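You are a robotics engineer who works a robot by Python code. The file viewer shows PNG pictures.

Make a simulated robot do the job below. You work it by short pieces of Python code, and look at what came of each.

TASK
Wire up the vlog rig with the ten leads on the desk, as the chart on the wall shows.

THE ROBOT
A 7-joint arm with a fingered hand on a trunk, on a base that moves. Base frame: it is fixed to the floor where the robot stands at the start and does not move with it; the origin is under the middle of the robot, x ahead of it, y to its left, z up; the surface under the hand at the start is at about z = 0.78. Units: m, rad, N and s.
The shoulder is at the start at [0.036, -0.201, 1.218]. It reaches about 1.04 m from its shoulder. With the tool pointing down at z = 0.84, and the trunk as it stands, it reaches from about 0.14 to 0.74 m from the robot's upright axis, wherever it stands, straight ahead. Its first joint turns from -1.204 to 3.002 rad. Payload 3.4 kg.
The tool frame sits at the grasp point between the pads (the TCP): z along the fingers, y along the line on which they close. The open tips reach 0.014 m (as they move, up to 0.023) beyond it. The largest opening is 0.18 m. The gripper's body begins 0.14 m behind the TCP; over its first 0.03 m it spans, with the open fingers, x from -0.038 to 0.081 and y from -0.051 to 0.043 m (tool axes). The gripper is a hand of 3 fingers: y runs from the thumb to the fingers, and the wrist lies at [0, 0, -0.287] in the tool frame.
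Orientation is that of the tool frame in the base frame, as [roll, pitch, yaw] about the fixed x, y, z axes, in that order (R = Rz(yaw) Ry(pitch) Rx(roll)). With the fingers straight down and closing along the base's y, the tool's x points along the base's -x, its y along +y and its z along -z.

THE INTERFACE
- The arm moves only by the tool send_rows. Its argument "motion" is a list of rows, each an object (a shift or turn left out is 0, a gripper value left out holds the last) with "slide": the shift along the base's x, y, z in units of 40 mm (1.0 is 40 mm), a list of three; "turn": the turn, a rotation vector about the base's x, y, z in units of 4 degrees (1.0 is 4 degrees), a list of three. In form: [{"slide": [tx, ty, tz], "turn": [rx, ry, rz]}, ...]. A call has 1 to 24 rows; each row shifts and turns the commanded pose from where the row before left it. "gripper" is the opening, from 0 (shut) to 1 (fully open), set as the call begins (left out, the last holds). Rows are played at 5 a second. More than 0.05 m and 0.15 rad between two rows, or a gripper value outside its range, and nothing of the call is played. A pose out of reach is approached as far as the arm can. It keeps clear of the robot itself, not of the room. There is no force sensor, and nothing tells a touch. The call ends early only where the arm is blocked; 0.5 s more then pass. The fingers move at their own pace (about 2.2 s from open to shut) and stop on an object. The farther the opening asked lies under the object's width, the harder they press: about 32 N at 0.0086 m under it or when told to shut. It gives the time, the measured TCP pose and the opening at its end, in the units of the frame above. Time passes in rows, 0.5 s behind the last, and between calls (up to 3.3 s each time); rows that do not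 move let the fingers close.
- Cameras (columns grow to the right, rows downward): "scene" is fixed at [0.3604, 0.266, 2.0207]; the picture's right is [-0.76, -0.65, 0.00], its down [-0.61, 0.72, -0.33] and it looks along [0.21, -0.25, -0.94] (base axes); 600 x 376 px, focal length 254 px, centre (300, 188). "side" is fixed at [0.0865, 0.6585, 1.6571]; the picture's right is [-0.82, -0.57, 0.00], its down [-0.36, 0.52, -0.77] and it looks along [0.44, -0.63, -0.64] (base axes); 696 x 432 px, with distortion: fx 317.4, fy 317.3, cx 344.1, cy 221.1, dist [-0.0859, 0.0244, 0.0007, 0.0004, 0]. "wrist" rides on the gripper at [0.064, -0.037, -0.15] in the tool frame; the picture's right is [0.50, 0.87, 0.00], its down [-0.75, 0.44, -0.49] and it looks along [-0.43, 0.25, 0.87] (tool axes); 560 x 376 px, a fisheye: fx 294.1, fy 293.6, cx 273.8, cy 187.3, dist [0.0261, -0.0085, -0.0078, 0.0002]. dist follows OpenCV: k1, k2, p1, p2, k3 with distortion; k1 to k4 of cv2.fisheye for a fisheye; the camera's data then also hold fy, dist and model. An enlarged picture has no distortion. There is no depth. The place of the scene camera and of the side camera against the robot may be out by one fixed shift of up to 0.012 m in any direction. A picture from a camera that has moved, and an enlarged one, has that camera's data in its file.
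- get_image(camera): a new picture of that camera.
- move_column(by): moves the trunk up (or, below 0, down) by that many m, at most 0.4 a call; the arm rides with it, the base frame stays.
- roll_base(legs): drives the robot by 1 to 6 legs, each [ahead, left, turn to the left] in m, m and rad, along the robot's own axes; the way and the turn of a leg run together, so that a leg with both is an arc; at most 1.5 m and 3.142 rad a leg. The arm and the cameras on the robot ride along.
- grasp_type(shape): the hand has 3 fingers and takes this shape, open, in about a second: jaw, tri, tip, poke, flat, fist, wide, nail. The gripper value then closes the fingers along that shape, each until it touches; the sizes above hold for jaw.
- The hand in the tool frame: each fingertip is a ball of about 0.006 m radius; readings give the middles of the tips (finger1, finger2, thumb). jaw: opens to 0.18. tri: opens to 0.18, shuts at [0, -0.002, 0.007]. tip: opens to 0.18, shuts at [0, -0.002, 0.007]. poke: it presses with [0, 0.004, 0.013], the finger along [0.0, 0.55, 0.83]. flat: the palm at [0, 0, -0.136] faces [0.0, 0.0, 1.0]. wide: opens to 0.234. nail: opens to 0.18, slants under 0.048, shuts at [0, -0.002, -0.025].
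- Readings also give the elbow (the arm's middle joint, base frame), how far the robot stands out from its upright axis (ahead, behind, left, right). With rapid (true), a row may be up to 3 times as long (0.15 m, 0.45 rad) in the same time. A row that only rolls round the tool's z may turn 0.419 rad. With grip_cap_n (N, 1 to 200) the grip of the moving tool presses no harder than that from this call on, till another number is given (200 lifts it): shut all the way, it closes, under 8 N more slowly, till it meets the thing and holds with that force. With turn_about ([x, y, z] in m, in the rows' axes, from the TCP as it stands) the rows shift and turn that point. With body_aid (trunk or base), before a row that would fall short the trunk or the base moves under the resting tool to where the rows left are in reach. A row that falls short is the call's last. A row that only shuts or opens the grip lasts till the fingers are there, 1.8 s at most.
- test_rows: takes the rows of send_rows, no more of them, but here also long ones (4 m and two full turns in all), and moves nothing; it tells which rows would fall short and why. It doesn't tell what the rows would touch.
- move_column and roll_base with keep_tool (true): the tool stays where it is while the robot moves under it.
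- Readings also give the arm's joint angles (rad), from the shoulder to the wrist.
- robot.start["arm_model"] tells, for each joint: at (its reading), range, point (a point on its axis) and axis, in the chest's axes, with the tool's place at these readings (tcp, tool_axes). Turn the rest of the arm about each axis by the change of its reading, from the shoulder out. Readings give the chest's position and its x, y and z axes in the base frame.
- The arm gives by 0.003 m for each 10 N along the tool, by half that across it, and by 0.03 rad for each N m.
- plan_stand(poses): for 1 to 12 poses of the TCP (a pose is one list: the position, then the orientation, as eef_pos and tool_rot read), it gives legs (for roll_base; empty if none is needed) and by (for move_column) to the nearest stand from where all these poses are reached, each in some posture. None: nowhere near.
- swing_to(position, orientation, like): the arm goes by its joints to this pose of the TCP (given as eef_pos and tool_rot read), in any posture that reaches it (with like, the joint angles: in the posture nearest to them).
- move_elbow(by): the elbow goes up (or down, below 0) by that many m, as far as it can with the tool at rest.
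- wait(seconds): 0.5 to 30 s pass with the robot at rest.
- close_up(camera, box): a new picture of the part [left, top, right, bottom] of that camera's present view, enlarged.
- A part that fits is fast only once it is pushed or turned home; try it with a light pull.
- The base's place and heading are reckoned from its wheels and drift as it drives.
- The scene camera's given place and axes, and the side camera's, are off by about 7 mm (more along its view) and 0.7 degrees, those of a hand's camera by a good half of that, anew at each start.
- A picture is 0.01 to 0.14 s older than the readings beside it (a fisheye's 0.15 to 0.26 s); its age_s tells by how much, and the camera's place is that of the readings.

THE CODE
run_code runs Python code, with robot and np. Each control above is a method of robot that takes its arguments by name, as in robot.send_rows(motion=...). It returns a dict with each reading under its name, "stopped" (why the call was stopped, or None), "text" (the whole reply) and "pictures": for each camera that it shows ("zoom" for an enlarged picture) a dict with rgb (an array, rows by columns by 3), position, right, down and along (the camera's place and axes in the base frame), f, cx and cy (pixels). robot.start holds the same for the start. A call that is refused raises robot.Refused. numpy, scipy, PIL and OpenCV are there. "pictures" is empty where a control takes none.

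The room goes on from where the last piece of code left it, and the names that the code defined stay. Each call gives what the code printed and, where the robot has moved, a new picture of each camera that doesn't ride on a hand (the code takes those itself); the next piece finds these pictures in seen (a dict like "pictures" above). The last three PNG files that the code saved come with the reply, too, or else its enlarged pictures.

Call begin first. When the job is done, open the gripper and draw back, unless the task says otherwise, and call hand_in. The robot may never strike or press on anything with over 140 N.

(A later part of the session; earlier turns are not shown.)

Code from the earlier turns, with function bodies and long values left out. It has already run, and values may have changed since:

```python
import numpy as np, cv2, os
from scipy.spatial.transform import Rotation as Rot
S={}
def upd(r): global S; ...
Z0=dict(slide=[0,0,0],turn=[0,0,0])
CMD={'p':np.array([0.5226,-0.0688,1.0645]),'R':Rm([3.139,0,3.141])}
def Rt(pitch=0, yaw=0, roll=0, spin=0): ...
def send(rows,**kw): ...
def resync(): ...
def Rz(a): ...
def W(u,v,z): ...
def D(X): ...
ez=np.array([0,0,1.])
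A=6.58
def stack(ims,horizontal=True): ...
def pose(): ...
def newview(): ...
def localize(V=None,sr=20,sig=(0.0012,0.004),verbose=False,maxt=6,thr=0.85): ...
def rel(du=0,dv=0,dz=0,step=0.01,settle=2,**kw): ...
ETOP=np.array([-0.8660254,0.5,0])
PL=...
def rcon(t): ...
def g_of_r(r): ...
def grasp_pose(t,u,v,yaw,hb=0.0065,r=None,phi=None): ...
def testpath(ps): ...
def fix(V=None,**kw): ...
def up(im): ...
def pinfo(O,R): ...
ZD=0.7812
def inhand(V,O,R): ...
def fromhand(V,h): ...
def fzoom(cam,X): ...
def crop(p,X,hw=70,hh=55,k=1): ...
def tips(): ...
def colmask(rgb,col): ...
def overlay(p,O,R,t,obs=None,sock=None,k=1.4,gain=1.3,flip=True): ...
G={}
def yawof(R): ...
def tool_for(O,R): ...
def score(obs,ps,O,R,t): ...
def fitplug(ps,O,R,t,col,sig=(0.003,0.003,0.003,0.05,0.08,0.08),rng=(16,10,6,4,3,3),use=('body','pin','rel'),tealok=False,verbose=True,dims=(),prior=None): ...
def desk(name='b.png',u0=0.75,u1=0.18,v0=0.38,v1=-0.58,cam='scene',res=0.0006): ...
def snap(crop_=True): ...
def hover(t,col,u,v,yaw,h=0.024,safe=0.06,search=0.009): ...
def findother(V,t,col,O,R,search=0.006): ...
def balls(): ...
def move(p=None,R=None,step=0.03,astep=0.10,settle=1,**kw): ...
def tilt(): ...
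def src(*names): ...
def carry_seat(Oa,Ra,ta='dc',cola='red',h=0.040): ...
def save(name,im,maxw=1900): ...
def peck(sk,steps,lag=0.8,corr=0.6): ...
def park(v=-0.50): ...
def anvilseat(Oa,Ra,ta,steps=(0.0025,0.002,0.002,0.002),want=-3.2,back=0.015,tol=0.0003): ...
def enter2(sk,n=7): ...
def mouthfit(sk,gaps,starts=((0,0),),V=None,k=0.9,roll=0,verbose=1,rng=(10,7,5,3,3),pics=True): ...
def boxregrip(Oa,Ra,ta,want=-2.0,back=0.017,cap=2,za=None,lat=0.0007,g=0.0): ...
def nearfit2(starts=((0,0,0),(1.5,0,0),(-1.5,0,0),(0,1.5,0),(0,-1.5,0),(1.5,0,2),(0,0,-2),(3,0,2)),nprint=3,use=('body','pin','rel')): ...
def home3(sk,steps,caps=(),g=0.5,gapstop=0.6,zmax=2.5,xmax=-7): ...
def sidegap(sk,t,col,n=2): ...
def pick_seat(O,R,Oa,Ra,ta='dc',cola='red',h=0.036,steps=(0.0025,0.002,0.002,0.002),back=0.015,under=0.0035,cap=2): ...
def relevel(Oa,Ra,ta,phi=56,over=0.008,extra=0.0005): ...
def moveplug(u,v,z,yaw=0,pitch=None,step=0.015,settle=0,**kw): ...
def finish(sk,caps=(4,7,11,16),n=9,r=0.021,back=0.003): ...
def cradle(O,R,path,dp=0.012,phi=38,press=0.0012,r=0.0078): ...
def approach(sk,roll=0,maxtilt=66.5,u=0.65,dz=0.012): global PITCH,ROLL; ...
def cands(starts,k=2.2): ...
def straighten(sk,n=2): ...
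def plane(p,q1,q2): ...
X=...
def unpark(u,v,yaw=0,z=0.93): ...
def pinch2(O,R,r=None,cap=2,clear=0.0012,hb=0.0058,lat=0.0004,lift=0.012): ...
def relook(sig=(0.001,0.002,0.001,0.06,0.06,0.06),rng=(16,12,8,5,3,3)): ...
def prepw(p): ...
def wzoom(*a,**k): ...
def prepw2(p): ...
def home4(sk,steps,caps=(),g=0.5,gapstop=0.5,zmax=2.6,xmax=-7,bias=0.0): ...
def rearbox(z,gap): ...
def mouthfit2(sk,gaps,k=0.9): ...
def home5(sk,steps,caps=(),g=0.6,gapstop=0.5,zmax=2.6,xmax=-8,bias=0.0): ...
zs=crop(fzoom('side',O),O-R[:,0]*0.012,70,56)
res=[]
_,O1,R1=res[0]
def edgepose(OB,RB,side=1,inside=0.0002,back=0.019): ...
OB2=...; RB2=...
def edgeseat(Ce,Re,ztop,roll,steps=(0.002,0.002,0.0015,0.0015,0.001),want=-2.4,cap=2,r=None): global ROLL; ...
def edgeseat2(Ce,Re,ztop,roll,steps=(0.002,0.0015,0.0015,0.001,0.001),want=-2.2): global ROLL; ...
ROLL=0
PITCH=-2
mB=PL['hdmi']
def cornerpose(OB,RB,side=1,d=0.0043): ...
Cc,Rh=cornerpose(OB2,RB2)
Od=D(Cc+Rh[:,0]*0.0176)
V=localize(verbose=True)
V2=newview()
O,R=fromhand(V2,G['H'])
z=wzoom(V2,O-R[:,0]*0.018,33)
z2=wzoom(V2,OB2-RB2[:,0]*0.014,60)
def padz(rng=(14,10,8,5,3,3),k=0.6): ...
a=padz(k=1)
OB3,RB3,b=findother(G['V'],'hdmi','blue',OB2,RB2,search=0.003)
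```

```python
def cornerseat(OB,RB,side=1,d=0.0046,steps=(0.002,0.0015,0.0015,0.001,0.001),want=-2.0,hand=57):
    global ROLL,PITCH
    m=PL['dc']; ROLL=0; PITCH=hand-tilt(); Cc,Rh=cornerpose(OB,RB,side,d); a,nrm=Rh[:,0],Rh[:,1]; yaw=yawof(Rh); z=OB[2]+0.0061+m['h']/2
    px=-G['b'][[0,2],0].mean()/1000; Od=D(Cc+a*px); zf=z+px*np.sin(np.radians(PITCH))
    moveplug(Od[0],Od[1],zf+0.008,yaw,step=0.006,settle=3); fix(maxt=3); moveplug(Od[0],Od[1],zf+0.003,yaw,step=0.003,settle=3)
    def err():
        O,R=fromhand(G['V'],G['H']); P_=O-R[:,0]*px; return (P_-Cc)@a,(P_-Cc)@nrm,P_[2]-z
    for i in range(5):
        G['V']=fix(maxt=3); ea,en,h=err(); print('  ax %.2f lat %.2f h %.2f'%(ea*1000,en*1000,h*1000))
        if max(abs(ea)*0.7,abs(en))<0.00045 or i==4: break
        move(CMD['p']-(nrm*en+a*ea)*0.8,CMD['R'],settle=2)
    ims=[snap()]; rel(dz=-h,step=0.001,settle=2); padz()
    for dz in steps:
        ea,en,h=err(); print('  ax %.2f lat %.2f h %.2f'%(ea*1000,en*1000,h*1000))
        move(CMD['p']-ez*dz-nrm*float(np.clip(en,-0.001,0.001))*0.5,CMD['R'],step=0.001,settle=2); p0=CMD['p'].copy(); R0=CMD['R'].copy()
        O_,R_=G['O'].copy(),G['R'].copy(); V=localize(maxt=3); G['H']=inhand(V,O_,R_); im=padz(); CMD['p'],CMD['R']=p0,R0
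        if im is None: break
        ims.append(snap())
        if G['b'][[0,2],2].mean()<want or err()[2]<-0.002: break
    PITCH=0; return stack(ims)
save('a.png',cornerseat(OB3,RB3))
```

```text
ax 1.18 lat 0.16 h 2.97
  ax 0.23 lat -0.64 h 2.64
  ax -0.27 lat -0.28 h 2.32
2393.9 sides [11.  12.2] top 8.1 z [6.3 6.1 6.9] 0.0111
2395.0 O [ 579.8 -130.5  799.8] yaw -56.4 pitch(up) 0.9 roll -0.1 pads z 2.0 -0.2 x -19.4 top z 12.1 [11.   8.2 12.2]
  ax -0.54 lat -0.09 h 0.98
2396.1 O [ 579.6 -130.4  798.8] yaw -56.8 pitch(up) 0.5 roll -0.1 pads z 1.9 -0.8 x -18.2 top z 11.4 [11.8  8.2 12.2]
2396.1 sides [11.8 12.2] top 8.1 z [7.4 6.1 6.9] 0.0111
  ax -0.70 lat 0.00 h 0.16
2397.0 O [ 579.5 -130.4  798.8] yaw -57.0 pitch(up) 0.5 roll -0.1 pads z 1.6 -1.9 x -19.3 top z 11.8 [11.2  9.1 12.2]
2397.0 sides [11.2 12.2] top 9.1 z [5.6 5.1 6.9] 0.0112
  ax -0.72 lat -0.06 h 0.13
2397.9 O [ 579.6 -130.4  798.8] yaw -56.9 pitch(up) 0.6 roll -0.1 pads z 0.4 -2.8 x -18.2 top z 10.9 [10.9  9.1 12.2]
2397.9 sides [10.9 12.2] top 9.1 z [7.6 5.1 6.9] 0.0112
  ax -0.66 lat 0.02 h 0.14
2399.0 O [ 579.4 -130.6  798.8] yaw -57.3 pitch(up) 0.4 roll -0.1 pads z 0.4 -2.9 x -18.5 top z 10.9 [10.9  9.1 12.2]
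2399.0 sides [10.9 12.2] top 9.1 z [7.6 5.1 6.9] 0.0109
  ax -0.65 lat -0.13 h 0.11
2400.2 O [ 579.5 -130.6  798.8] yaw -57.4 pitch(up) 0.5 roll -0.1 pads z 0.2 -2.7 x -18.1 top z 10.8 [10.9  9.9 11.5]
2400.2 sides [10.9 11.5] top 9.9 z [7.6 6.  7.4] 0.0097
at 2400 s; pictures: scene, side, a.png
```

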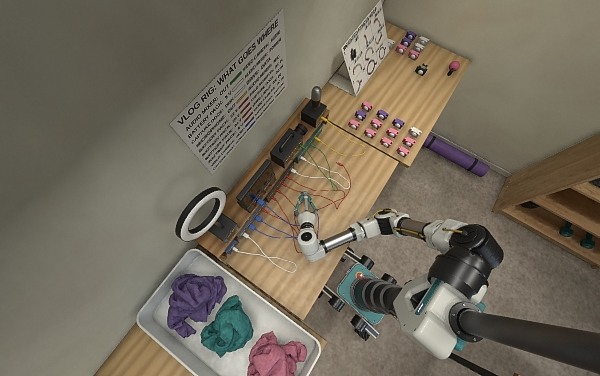

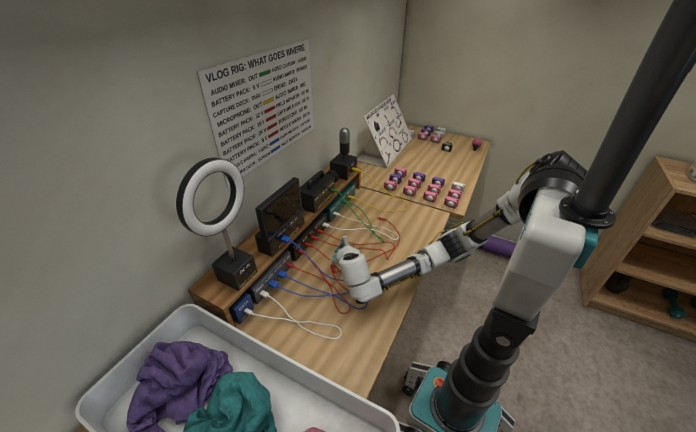

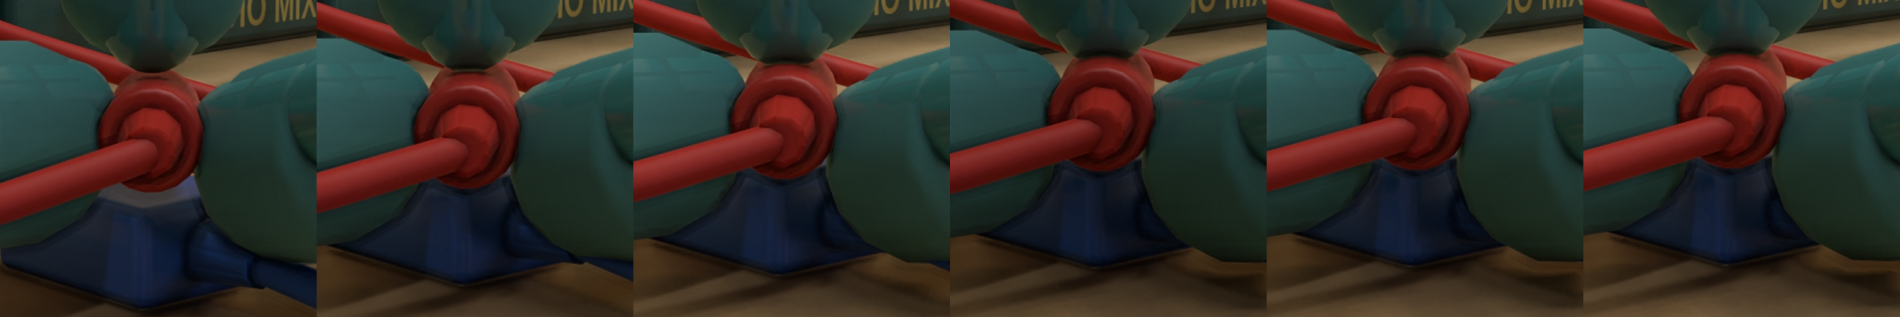

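```python
def neutral():
    ft=np.array([[0,0,0.007]])-0.0123/2*ETOP; return ((ft-G['H'][0])@G['H'][1]*1000).round(1)
print('neutral pad line in plug frame',neutral(), (np.array(S['fingertips'])*1000).round(1))
ims=[snap()]; send([Z0]*2,gripper=g_of_r(rcon('dc')+0.0003),grip_cap_n=2); ims.append(snap()); a=padz(); print(neutral(),(np.array(S['fingertips'])*1000).round(1)); save('a.png',stack(ims+[a]))
```

```text
neutral pad line in plug frame [[-19.9   0.4  -3.1]] [[  7.    8.4   7.6]
 [ -8.1   5.7   6. ]
 [ -0.5 -11.5   7.4]]
2400.2 sides [10.9 11.5] top 9.9 z [7.6 6.  7.4] 0.0097
2401.9 sides [13.8 12.8] top 12.7 z [5.7 7.1 7.3] 0.0165
2401.9 O [ 579.1 -134.5  800.8] yaw -55.4 pitch(up) 0.7 roll -0.3 pads z -1.9 -6.0 x -23.1 top z 10.6 [13.8 12.7 12.8]
[[-23.2   4.1  -5. ]] [[  9.6   9.9   5.7]
 [-10.9   6.6   7.1]
 [  0.8 -12.8   7.3]]
at 2403 s; pictures: scene, side, a.png
```

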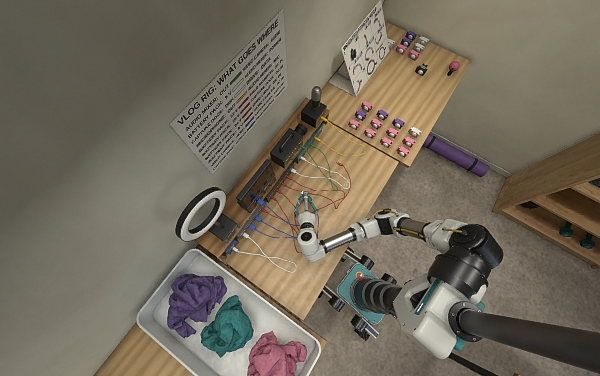

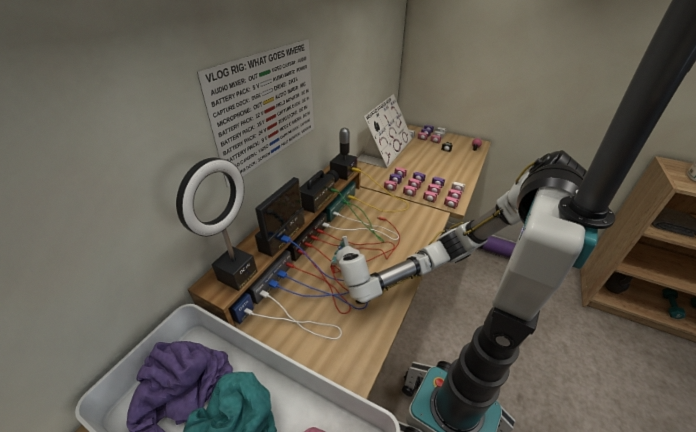

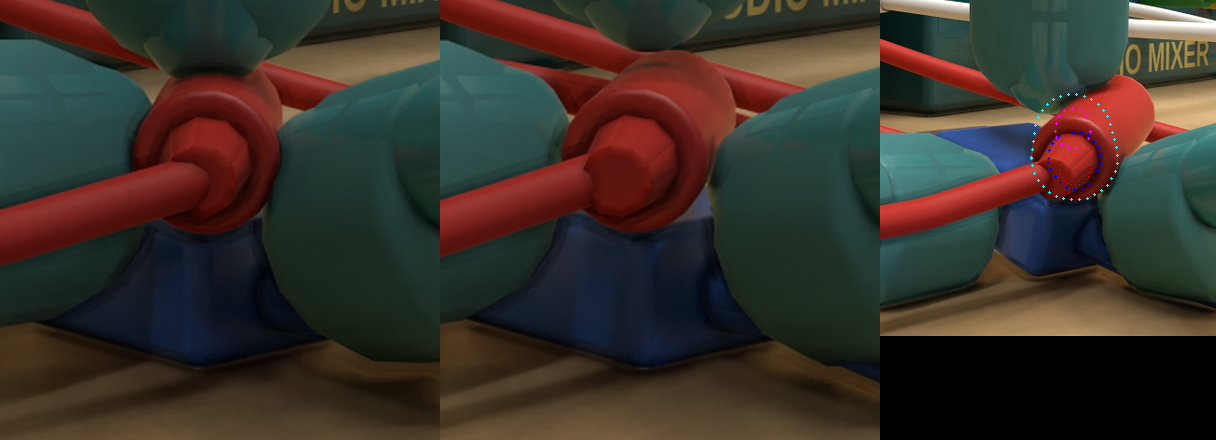

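```python
send([Z0]*2); V=fix(maxt=4); X=W(0.578,-0.132,0.798); z=wzoom(V,X,50); zs=crop(fzoom('scene',X),X,60,60); zd=crop(fzoom('side',X),X,70,60); res=[]
for yw in (-60,-70,-80,-90):
  for pt in (0,8,16):
    for dv in (0,-0.003,-0.006):
      for ax in (0.002,0.006):
        R_=Rz(A+yw)@Rot.from_euler('y',-pt,degrees=True).as_matrix(); Cc,Rh=cornerpose(OB3,RB3); P_=W(*D(Cc)[:2],0.7985)+Rh[:,1]*dv+Rh[:,0]*(ax-0.006)
        try: O1,R1,obs=fitplug([z],P_+R_[:,0]*0.026,R_,'dc','red',sig=(0.004,0.004,0.002,0.002,0.15,0.2),rng=(16,10,6,4,3),verbose=False); res.append((score(obs,[z],O1,R1,'dc'),O1,R1))
        except Exception: pass
res.sort(key=lambda a:-a[0])
for s,o,r in res[:5]: print(int(s),pinfo(o,r))
_,O1,R1=res[0]; G['H']=inhand(V,O1,R1); balls()
save('a.png',stack([overlay(z,O1,R1,'dc',k=1.2,gain=1.4),overlay(zs,O1,R1,'dc',k=6,flip=False),overlay(zd,O1,R1,'dc',k=5,flip=False)]))
```

```text
Traceback (most recent call last):
  File "code380", line 1, in <module>
    send([Z0]*2); V=fix(maxt=4); X=W(0.578,-0.132,0.798); z=wzoom(V,X,50); zs=crop(fzoom('scene',X),X,60,60); zd=crop(fzoom('side',X),X,70,60); res=[]
                                                                                   ~~~~~^^^^^^^^^^^
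  File "code35", line 30, in fzoom
    base=withpose({'side':side,'scene':scene}[cam],*FIX[cam]); u,v=projN(base,X)[0]; h,w=base['rgb'].shape[:2]; hv=h/12; hu=w/12
                                                    ~~~^^^^^
KeyError: 'scene'
at 2403 s; pictures: scene, side, 10589_zoom.png, 10590_zoom.png, 10591_zoom.png
```

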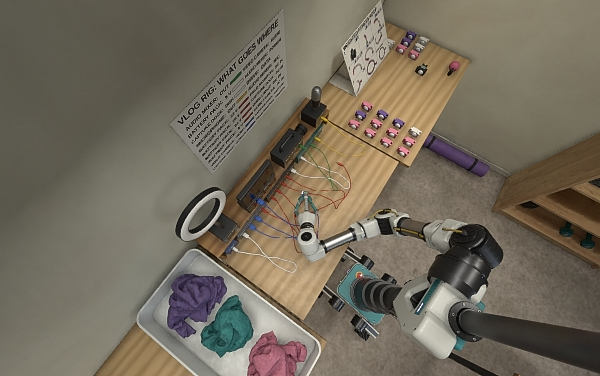

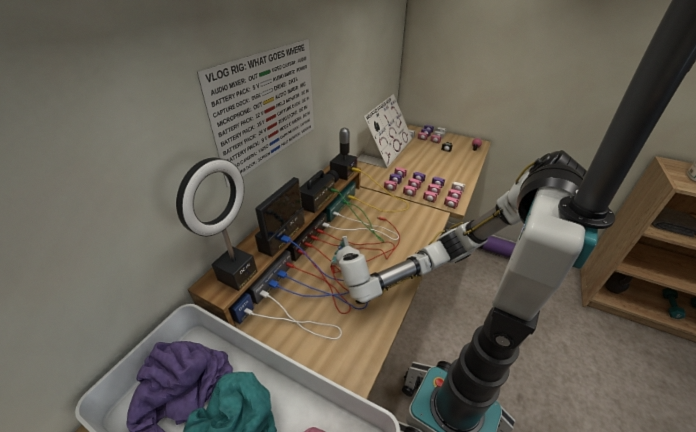

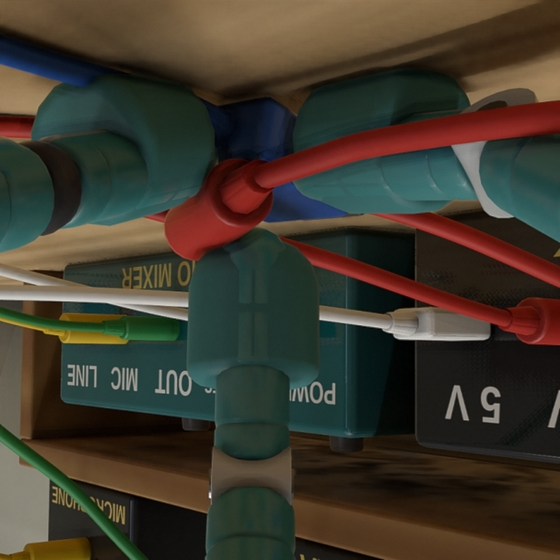

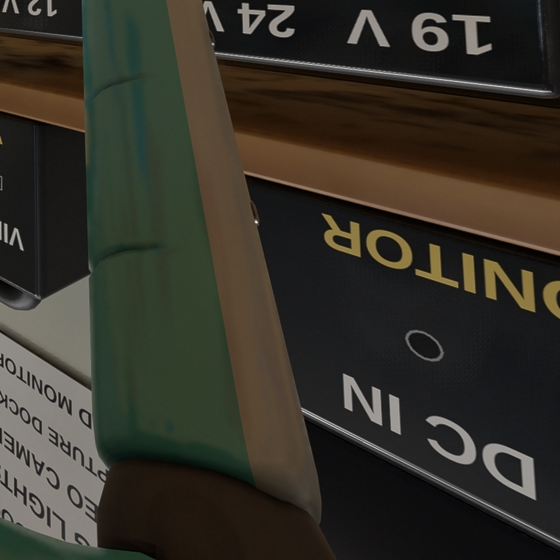

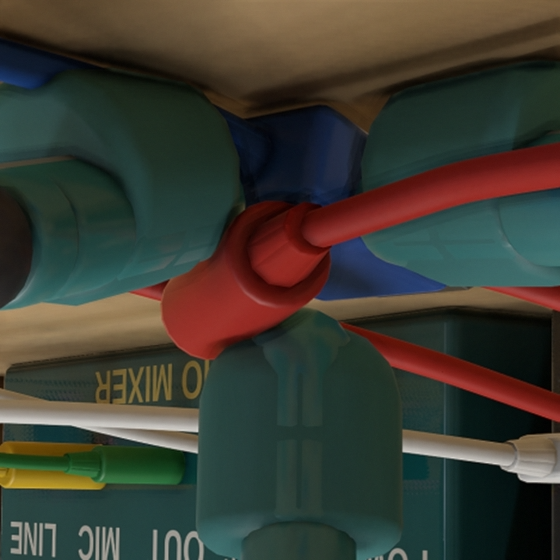

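```python
zd=crop(fzoom('side',X),X,70,60); res=[]
for yw in (-70,-80,-90):
  for pt in (0,8,16):
    for dv in (-0.002,-0.006):
      for ax in (0.0,0.005):
        R_=Rz(A+yw)@Rot.from_euler('y',-pt,degrees=True).as_matrix(); Cc,Rh=cornerpose(OB3,RB3); P_=W(*D(Cc)[:2],0.7995)+Rh[:,1]*dv+Rh[:,0]*(ax-0.006)
        try: O1,R1,obs=fitplug([z],P_+R_[:,0]*0.026,R_,'dc','red',sig=(0.004,0.004,0.002,0.002,0.15,0.2),rng=(16,10,6,4,3),verbose=False,tealok=True); res.append((score(obs,[z],O1,R1,'dc'),O1,R1))
        except Exception: pass
res.sort(key=lambda a:-a[0])
for s,o,r in res[:5]: print(int(s),pinfo(o,r))
_,O1,R1=res[0]; G['H']=inhand(V,O1,R1); balls()
zs=robot.close_up(camera='scene',box=[285,180,325,220])['pictures']['zoom']['rgb']
save('a.png',stack([overlay(z,O1,R1,'dc',k=1.2,gain=1.4),cv2.resize(zs,None,fx=1.6,fy=1.6),overlay(zd,O1,R1,'dc',k=5,flip=False)]))
```

```text
83 O [ 569.8 -135.7  801.8] yaw -75.2 pitch(up) 8.4 roll 0.4
83 O [ 570.  -136.   801.8] yaw -75.2 pitch(up) 8.5 roll 0.7
82 O [ 569.9 -135.8  801.8] yaw -75.1 pitch(up) 8.4 roll 0.7
81 O [ 570.  -136.   801.8] yaw -75.2 pitch(up) 8.5 roll 0.7
81 O [ 569.8 -135.7  801.8] yaw -75.2 pitch(up) 8.3 roll -0.3
balls in plug frame [[-28.2, 14.8, -6.2], [-12.3, 8.6, 8.6], [-20.2, -7.3, -6.4]]
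at 2403 s; pictures: a.png
```

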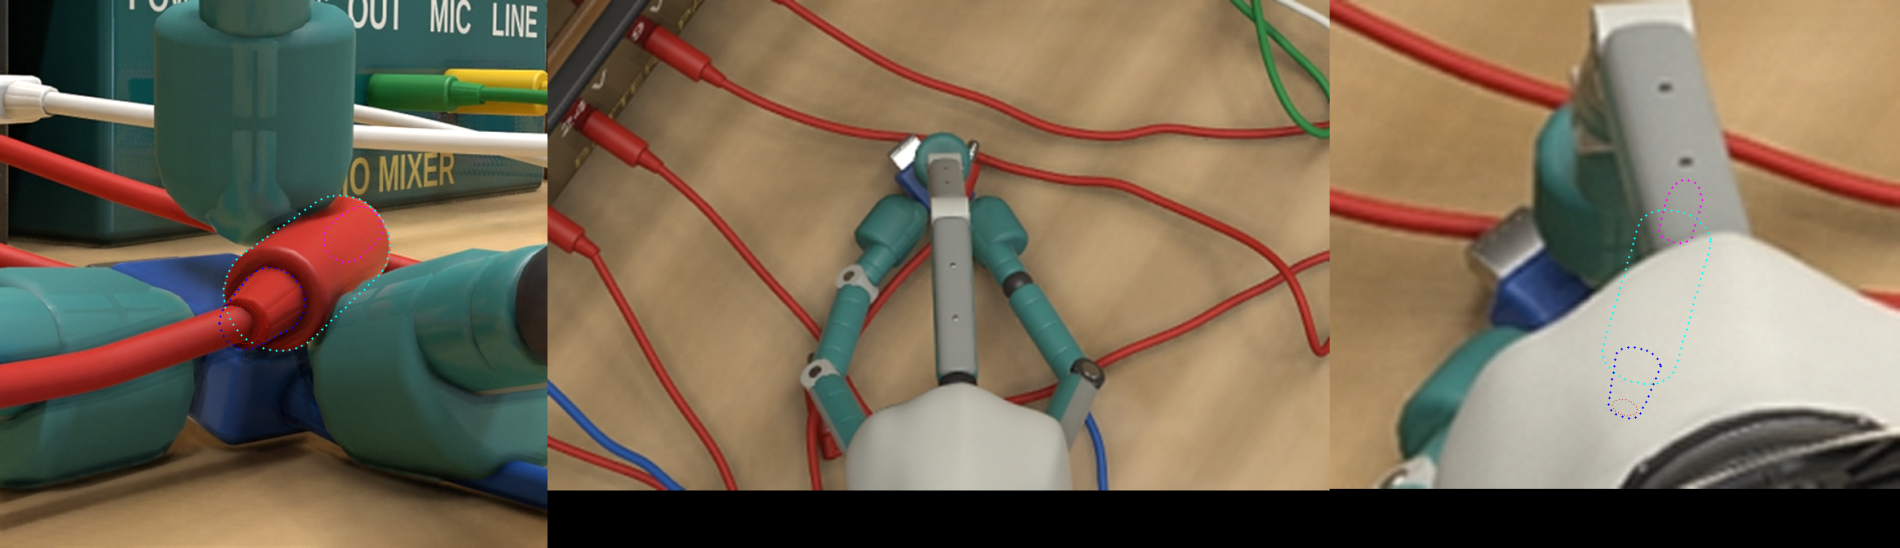

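```python
def widefit2(O,R,yaws=(0,-6,6),pts=(0,-6,6),half=45):
    V=fix(maxt=4); z=wzoom(V,O-R[:,0]*0.016,half); res=[]
    for dy in yaws:
      for dp_ in pts:
        for dv in (0,-0.002,0.002):
            R_=R@Rot.from_euler('yz',[-dp_,dy],degrees=True).as_matrix(); P_=O-R[:,0]*0.024+R[:,1]*dv
            try: O1,R1,obs=fitplug([z],P_+R_[:,0]*0.024,R_,'dc','red',sig=(0.003,0.004,0.002,0.002,0.15,0.2),rng=(16,10,6,4,3),verbose=False,tealok=True); res.append((score(obs,[z],O1,R1,'dc'),O1,R1))
            except Exception: pass
    res.sort(key=lambda a:-a[0]); s,O1,R1=res[0]
    y=np.cross(ez,R1[:,0]); y/=np.linalg.norm(y); R1=np.stack([R1[:,0],y,np.cross(R1[:,0],y)],1)
    G['H']=inhand(V,O1,R1); G['O'],G['R'],G['V']=O1,R1,V; print(int(s),pinfo(O1,R1)); balls(); return overlay(z,O1,R1,'dc',k=0.9,gain=1.4)
ims=[]; rel(dz=0.003,step=0.001,settle=2); ims.append(widefit2(O1,R1))
pr=G['V']['tp']+G['V']['tR']@np.array(S['fingertips'])[2]; Q=Rz(-12); move(pr+Q@(CMD['p']-pr),Q@CMD['R'],step=0.002,astep=0.03,settle=2); ims.append(widefit2(G['O'],G['R'])); save('a.png',stack(ims))
```

```text
90 O [ 569.9 -136.3  802.5] yaw -77.1 pitch(up) 3.7 roll 0.0
balls in plug frame [[-28.5, 13.0, -6.1], [-13.1, 6.5, 9.1], [-19.8, -7.7, -6.6]]
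74 O [ 564.  -138.   801.3] yaw -97.5 pitch(up) 1.5 roll 0.0
balls in plug frame [[-29.8, 10.8, -6.2], [-15.7, 7.6, 8.9], [-17.8, -7.1, -6.6]]
at 2406 s; pictures: scene, side, a.png
```

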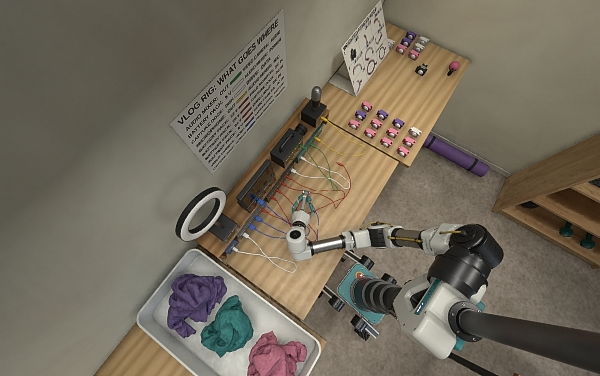

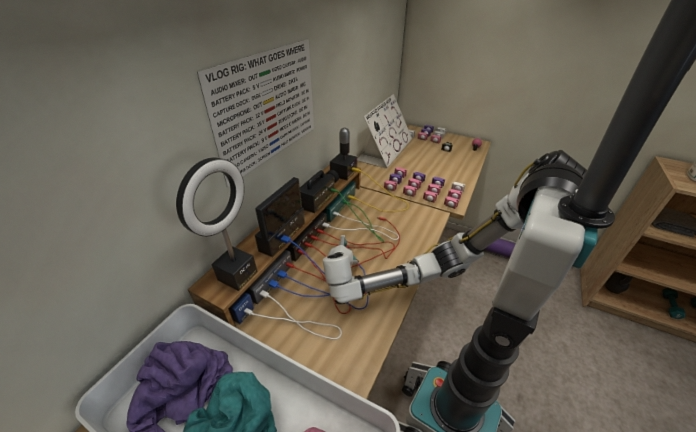

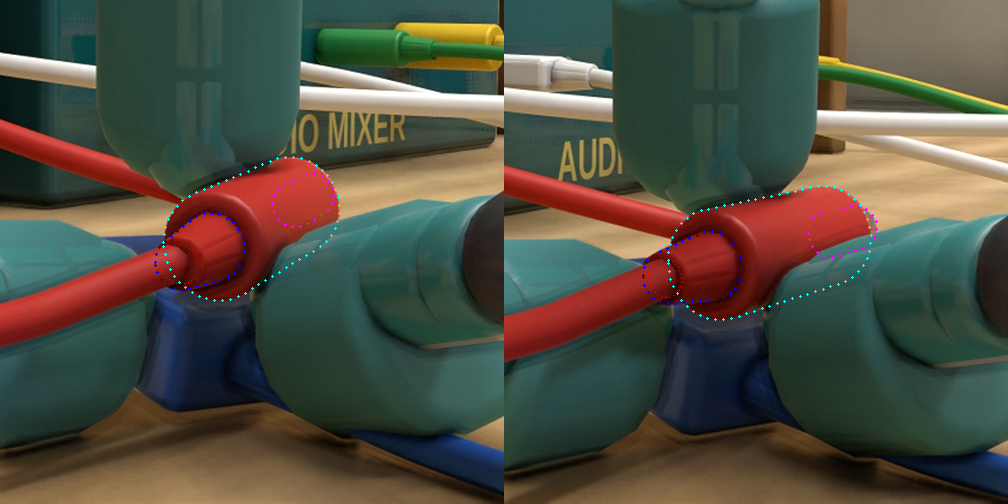

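```python
rel(dz=0.009,step=0.002,settle=1); ims=[snap()]
c=CMD['p'].copy(); move(W(0.560,-0.078,D(c)[2]),Rt(55,A-40,0,30),step=0.005,astep=0.05,settle=1); ims.append(snap())
move(W(0.562,-0.072,D(c)[2]),Rt(55,A-15,0,30),step=0.005,astep=0.05,settle=2); ims.append(snap()); V=fix(maxt=3)
pg,Rg=grasp_pose('dc',0.58,-0.075,-15,hb=0.0075); rel(dz=D(pg)[2]-D(CMD['p'])[2],step=0.003,settle=2); ims.append(snap())
send([Z0]*2,gripper=g_of_r(0.021),grip_cap_n=3); rel(dz=0.028,step=0.006,settle=3); save('a.png',stack(ims)); print((np.array(S['fingertips'])*1000).round(1))
V=fix(maxt=3); z=wzoom(V,W(0.565,-0.078,ZD+0.006),75); save('b.png',up(z['rgb'])); desk('c.png',v1=-0.3,res=0.0006)
```

```text
2408.0 sides [12.7 13.5] top 12.1 z [6.6 6.4 6.6] 0.0141
LOW ELBOW [0.1375, -0.1412, 0.8943]
2410.4 sides [12.7 13.5] top 11.7 z [6.6 7.  6.6] 0.014
2412.7 sides [12.7 13.5] top 11.7 z [6.6 7.  6.6] 0.014
2414.2 sides [12.7 13.5] top 11.7 z [6.6 7.  6.6] 0.014
[[ 18.9  10.6   7.2]
 [-18.4  10.5   7.2]
 [  0.5 -22.    6.6]]
at 2417 s; pictures: scene, side, a.png, b.png, c.png
```

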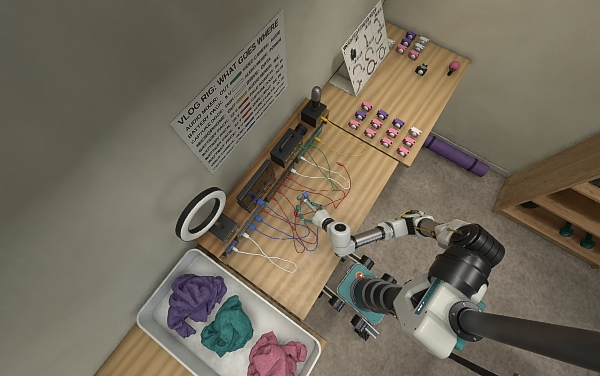

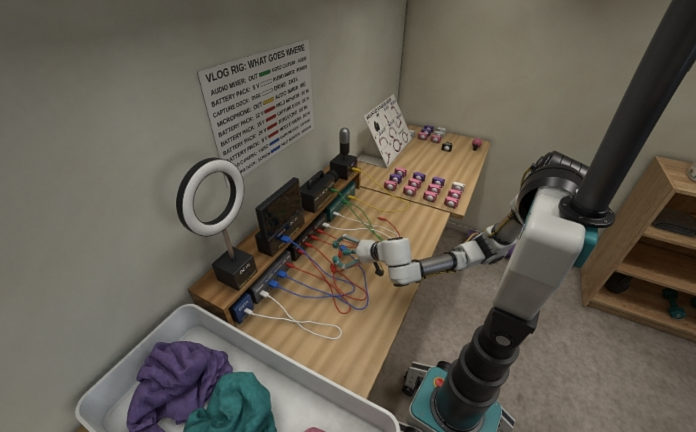

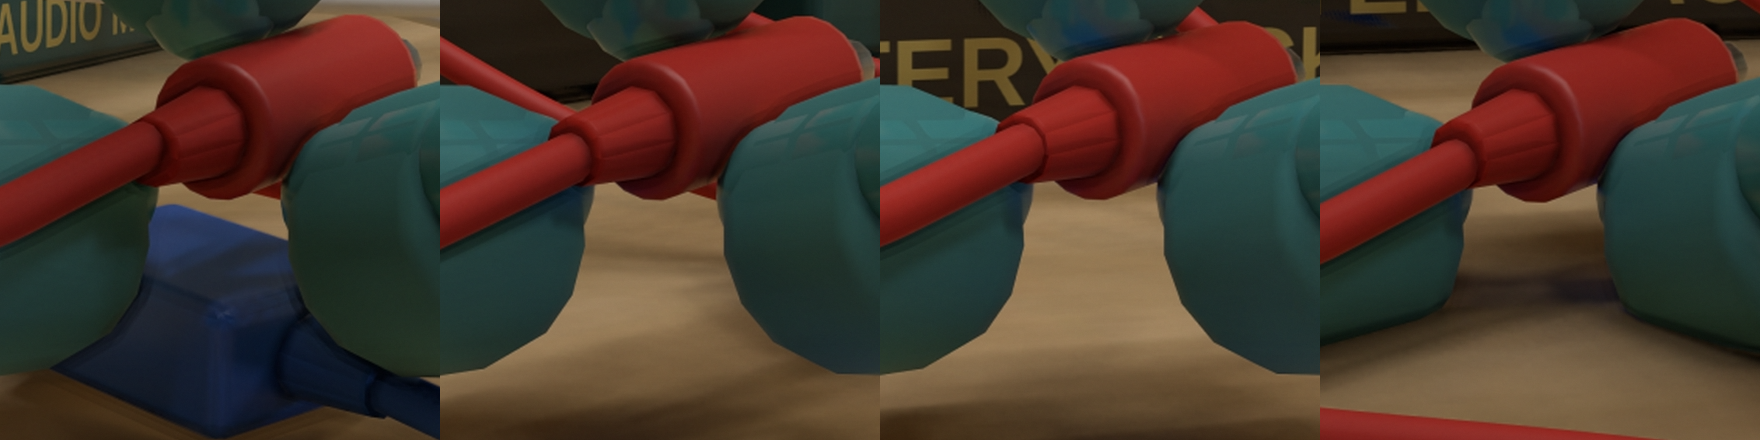

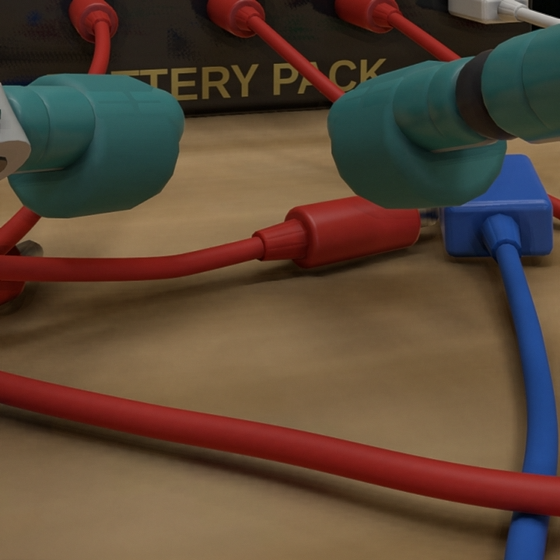

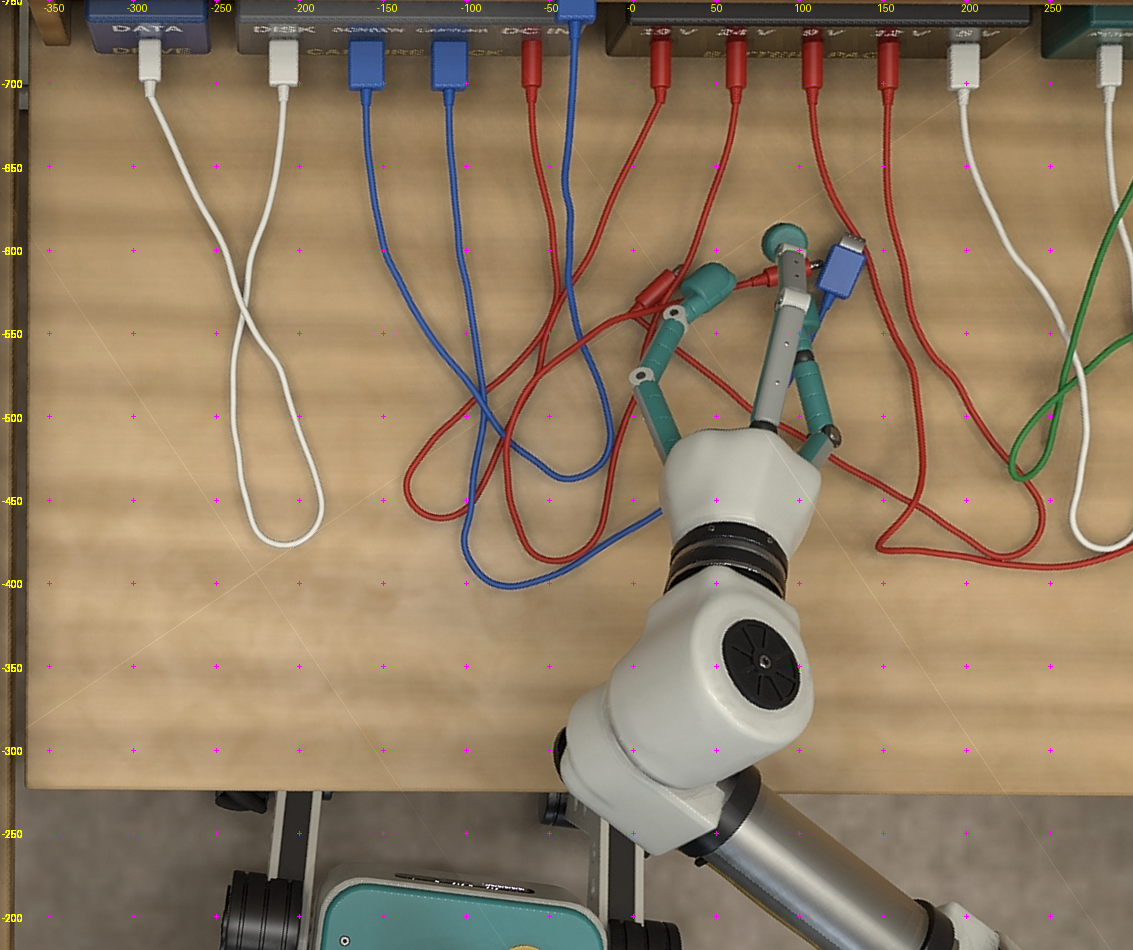

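```python
resync(); rel(dz=0.06,step=0.02,settle=0)
upd(robot.move_elbow(by=0.12)); resync(); print(S['elbow'],S['joint angles'],S['stopped'])
park(-0.48); print(S['elbow'],S['joint angles'])
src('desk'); desk('b.png',v1=-0.45,res=0.0005)
```

```text
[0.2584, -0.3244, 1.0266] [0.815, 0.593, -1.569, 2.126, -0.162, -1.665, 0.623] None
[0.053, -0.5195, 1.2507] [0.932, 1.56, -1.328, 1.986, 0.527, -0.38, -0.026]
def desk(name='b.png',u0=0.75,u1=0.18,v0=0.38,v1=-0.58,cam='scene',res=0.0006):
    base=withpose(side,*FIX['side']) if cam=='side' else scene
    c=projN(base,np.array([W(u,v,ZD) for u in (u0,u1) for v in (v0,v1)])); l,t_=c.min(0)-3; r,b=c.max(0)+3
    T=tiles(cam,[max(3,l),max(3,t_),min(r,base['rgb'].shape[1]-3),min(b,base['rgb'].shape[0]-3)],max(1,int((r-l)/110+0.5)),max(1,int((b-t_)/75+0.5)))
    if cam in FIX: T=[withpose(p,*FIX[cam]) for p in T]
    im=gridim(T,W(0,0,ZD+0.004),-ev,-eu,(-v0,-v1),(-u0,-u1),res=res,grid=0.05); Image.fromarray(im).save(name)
at 2426 s; pictures: scene, side, b.png
```

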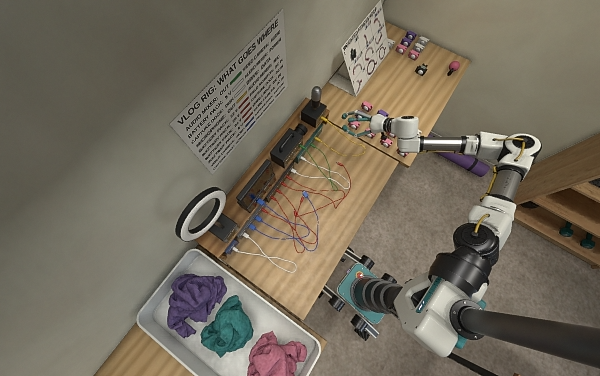

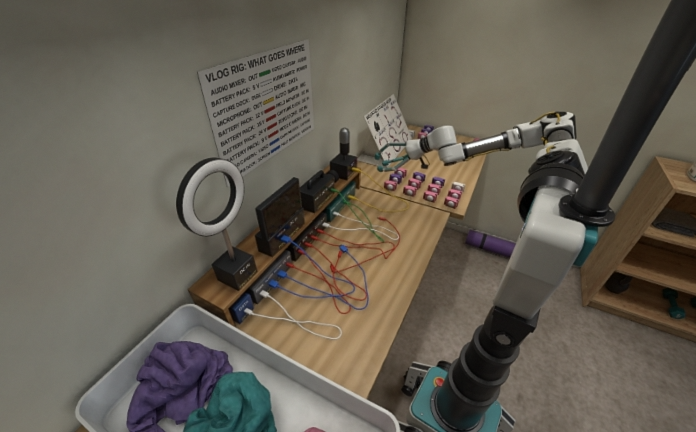

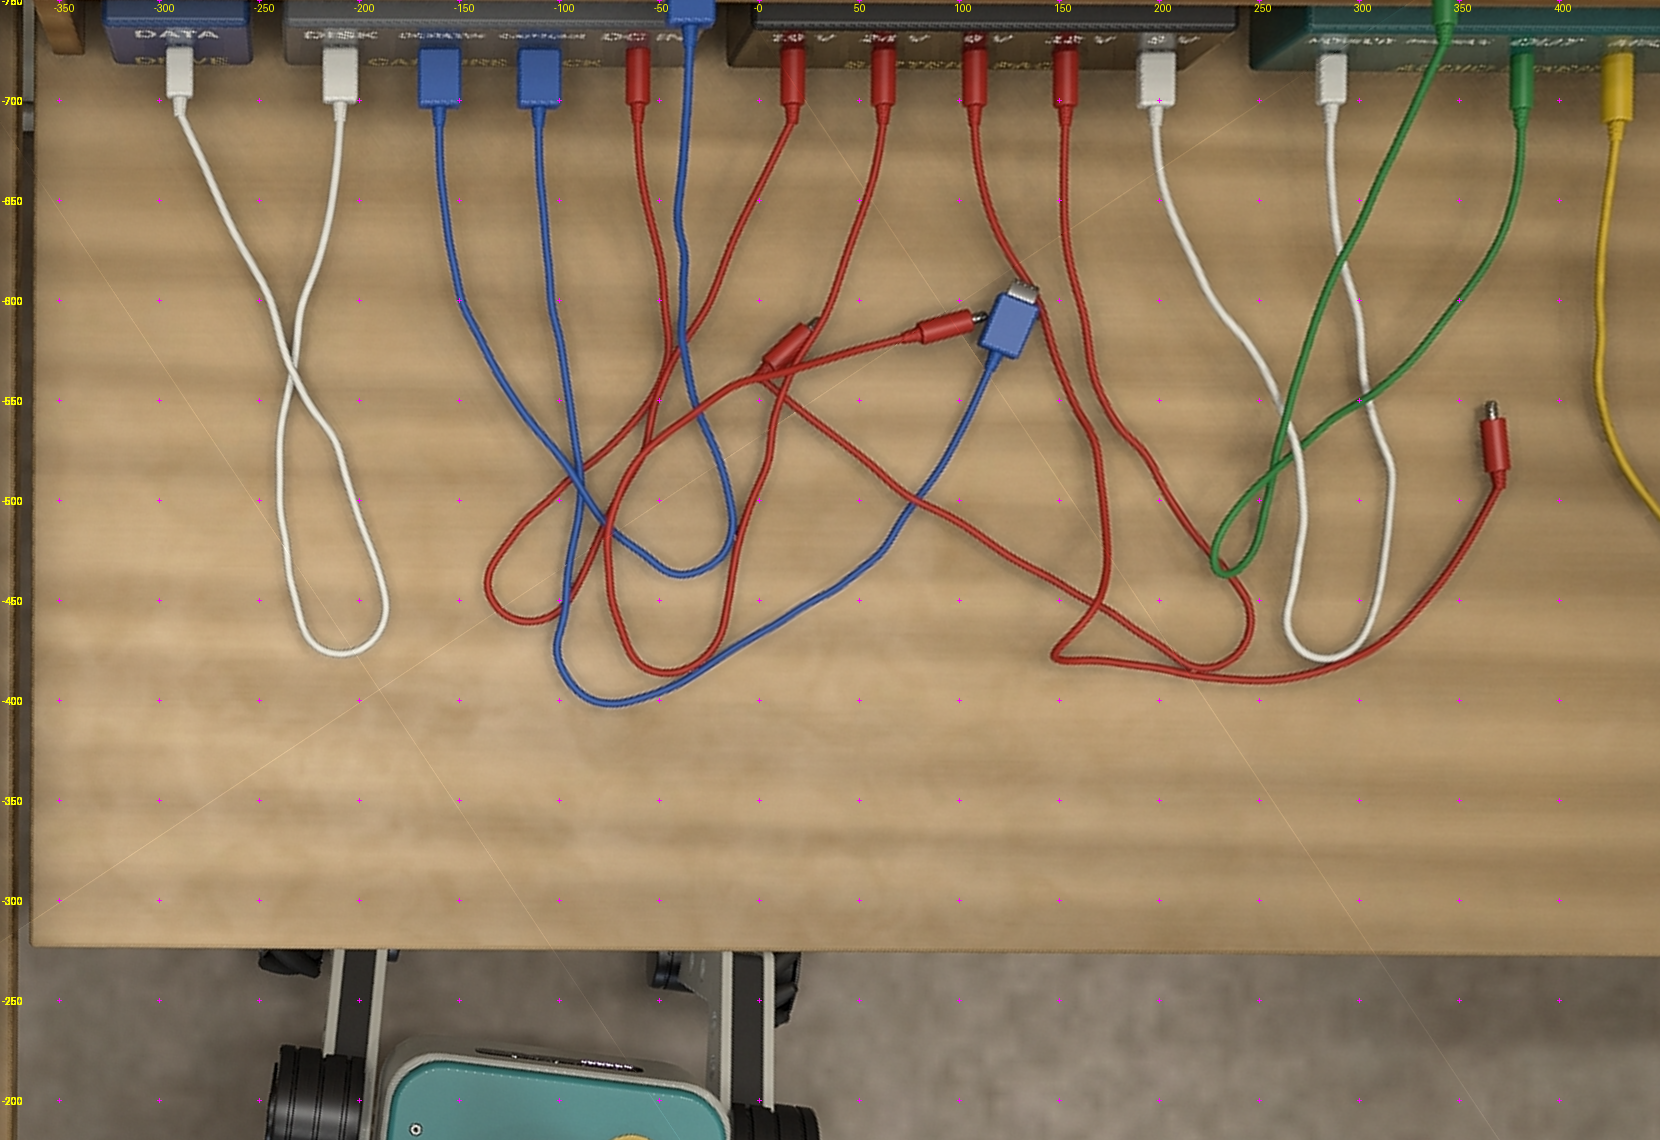

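```python
ROLL=0;PITCH=0
unpark(0.56,-0.085,yaw=-20,z=0.93); print(S['elbow'],S['joint angles'])
pg,Rg=grasp_pose('dc',0.58,-0.103,-75,hb=0.0066,r=0.016)
print(testpath([(pg+ez*0.08,Rg),(pg,Rg)]))
```

```text
[0.2788, -0.3184, 1.0464] [0.888, 0.583, -1.545, 2.199, -0.08, -1.801, 0.627]
every row is in reach
fingertips at the last pose, as now bent (base frame): [[0.599, -0.011, 0.785], [0.588, -0.035, 0.812], [0.564, -0.025, 0.786]]
at 2431 s; pictures: scene, side
```

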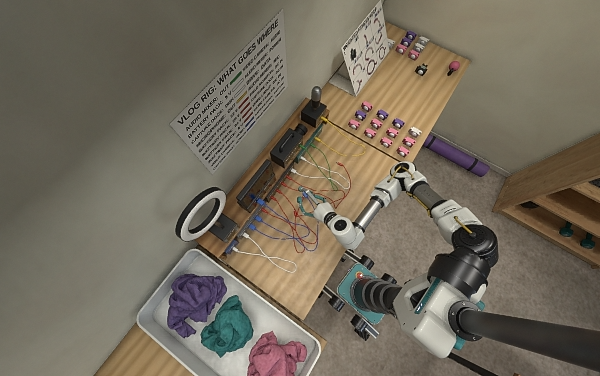

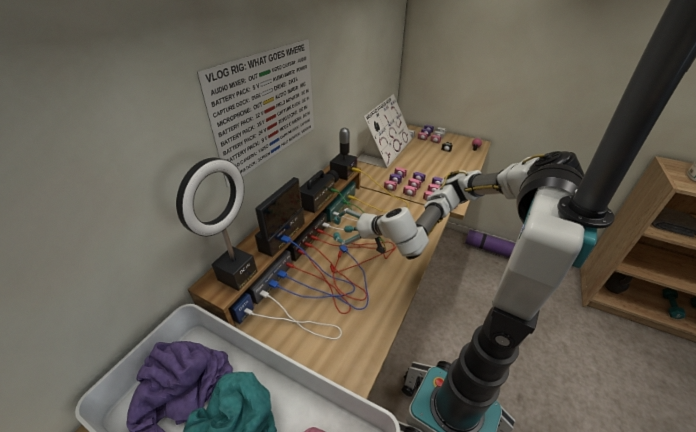

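```python
upd(robot.move_column(by=0.08,keep_tool=True)); resync(); print(S['stopped'],S['elbow'],S['joint angles'],S['trunk travel left (down, up)'])
V=fix(maxt=4); print(V['n'])
pg,Rg=grasp_pose('dc',0.58,-0.103,-72,hb=0.0066,r=0.016)
move(pg+ez*0.09,Rg,settle=1); print(S['elbow'],S['joint angles'])
O,R,im=hover('dc','red',0.58,-0.103,-72,search=0.012); print(S['elbow'],S['joint angles']); save('a.png',im)
```

```text
None [0.2556, -0.3137, 1.1079] [0.806, 0.576, -1.632, 2.028, -0.169, -1.653, 0.728] [-0.453, 0.09]
94
[0.2381, -0.0729, 1.0389] [0.595, -0.086, -1.077, 1.178, -0.394, -2.019, 0.894]
 coarse [ 579.4 -110.   -74.4] -0.89
 fit 0body:127/129 0rel:46/48 sd [0.15 0.49 0.15 0.01 0.17 0.11]
O [ 579.5 -109.8  787. ] yaw -74.2 pitch(up) -1.0 roll 0.0
[0.2246, -0.0615, 1.0344] [0.562, -0.119, -1.096, 0.998, -0.389, -1.878, 0.995]
at 2438 s; pictures: scene, side, a.png
```

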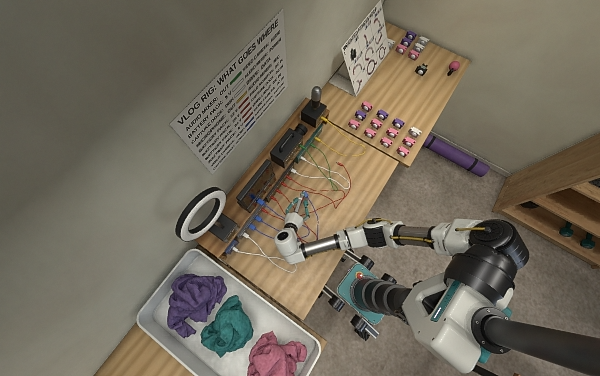

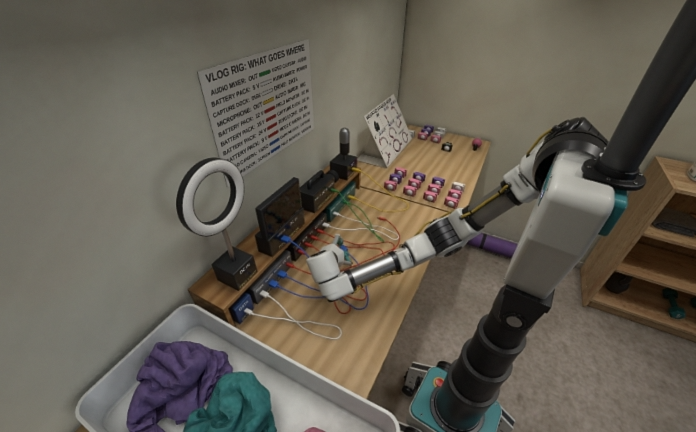

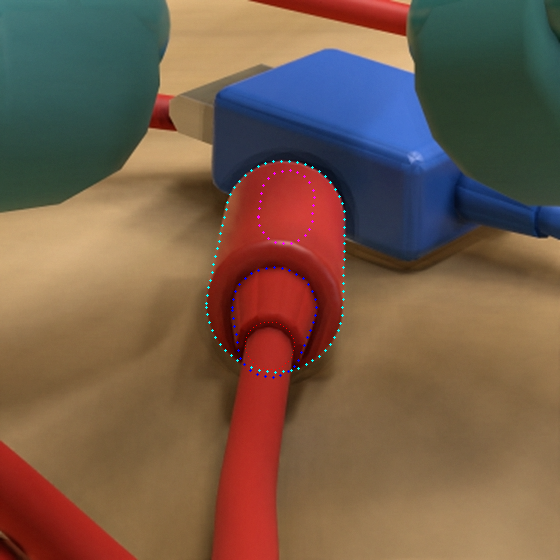

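```python
im=pinch2(O,R,hb=0.0054,lat=0.0003,r=rcon('dc')-0.0027,cap=6,lift=0.008); save('a.png',im)
a=padz(); save('b.png',a)
```

```text
servo [0.47 0.39 0.39] [0.04 0.07 0.02] 53
 servo [ 0.93 -1.22  0.06] [-0.05  0.04  0.01] 62
 servo [-0.7  -0.15 -0.09] [-0.03  0.02  0.  ] 62
 down (array([-0.71,  0.48,  1.11]), array([-0.17,  0.08, -0.02])) [15.9 16.6 13.1]
 fit 0rel:9/12 sd [0.94 1.71 0.34 0.01 0.82 2.18]
O [ 579.8 -109.5  786.9] yaw -74.4 pitch(up) -0.9 roll -0.0
Traceback (most recent call last):
  File "code392", line 1, in <module>
    im=pinch2(O,R,hb=0.0054,lat=0.0003,r=rcon('dc')-0.0027,cap=6,lift=0.008); save('a.png',im)
  File "code319", line 8, in pinch2
    V=localize(maxt=4); O1,R1,z=look(V,G['O'],G['R'],sig=(0.0008,0.002,0.0004,0.02,0.01,0.06),rng=(12,8,5,3,3)); G['H']=inhand(V,O1,R1); G['O'],G['R'],G['V']=O1,R1,V; balls(); print(tips(),perr(V,G['pg'],G['Rg'])[0])
                                ~~~~^^^^^^^^^^^^^^^^^^^^^^^^^^^^^^^^^^^^^^^^^^^^^^^^^^^^^^^^^^^^^^^^^^^^^^^^^^^
  File "code41", line 5, in look
    z=wzoom(V,O-R[:,0]*PL[G['t']]['L']*0.6,half); O1,R1,_=fitplug([z],O,R,G['t'],G['col'],**kw); return O1,R1,z
                                                          ~~~~~~~^^^^^^^^^^^^^^^^^^^^^^^^^^^^^^
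  File "code49", line 51, in fitplug
    PR=prims(t); w0=np.concatenate([np.full(len(o[2]),o[7]) for o in obs]); k=6+nd
                    ~~~~~~~~~~~~~~^^^^^^^^^^^^^^^^^^^^^^^^^^^^^^^^^^^^^^^^
ValueError: need at least one array to concatenate
at 2450 s; pictures: scene, side, 10703_zoom.png, 10704_zoom.png, 10705_zoom.png
```

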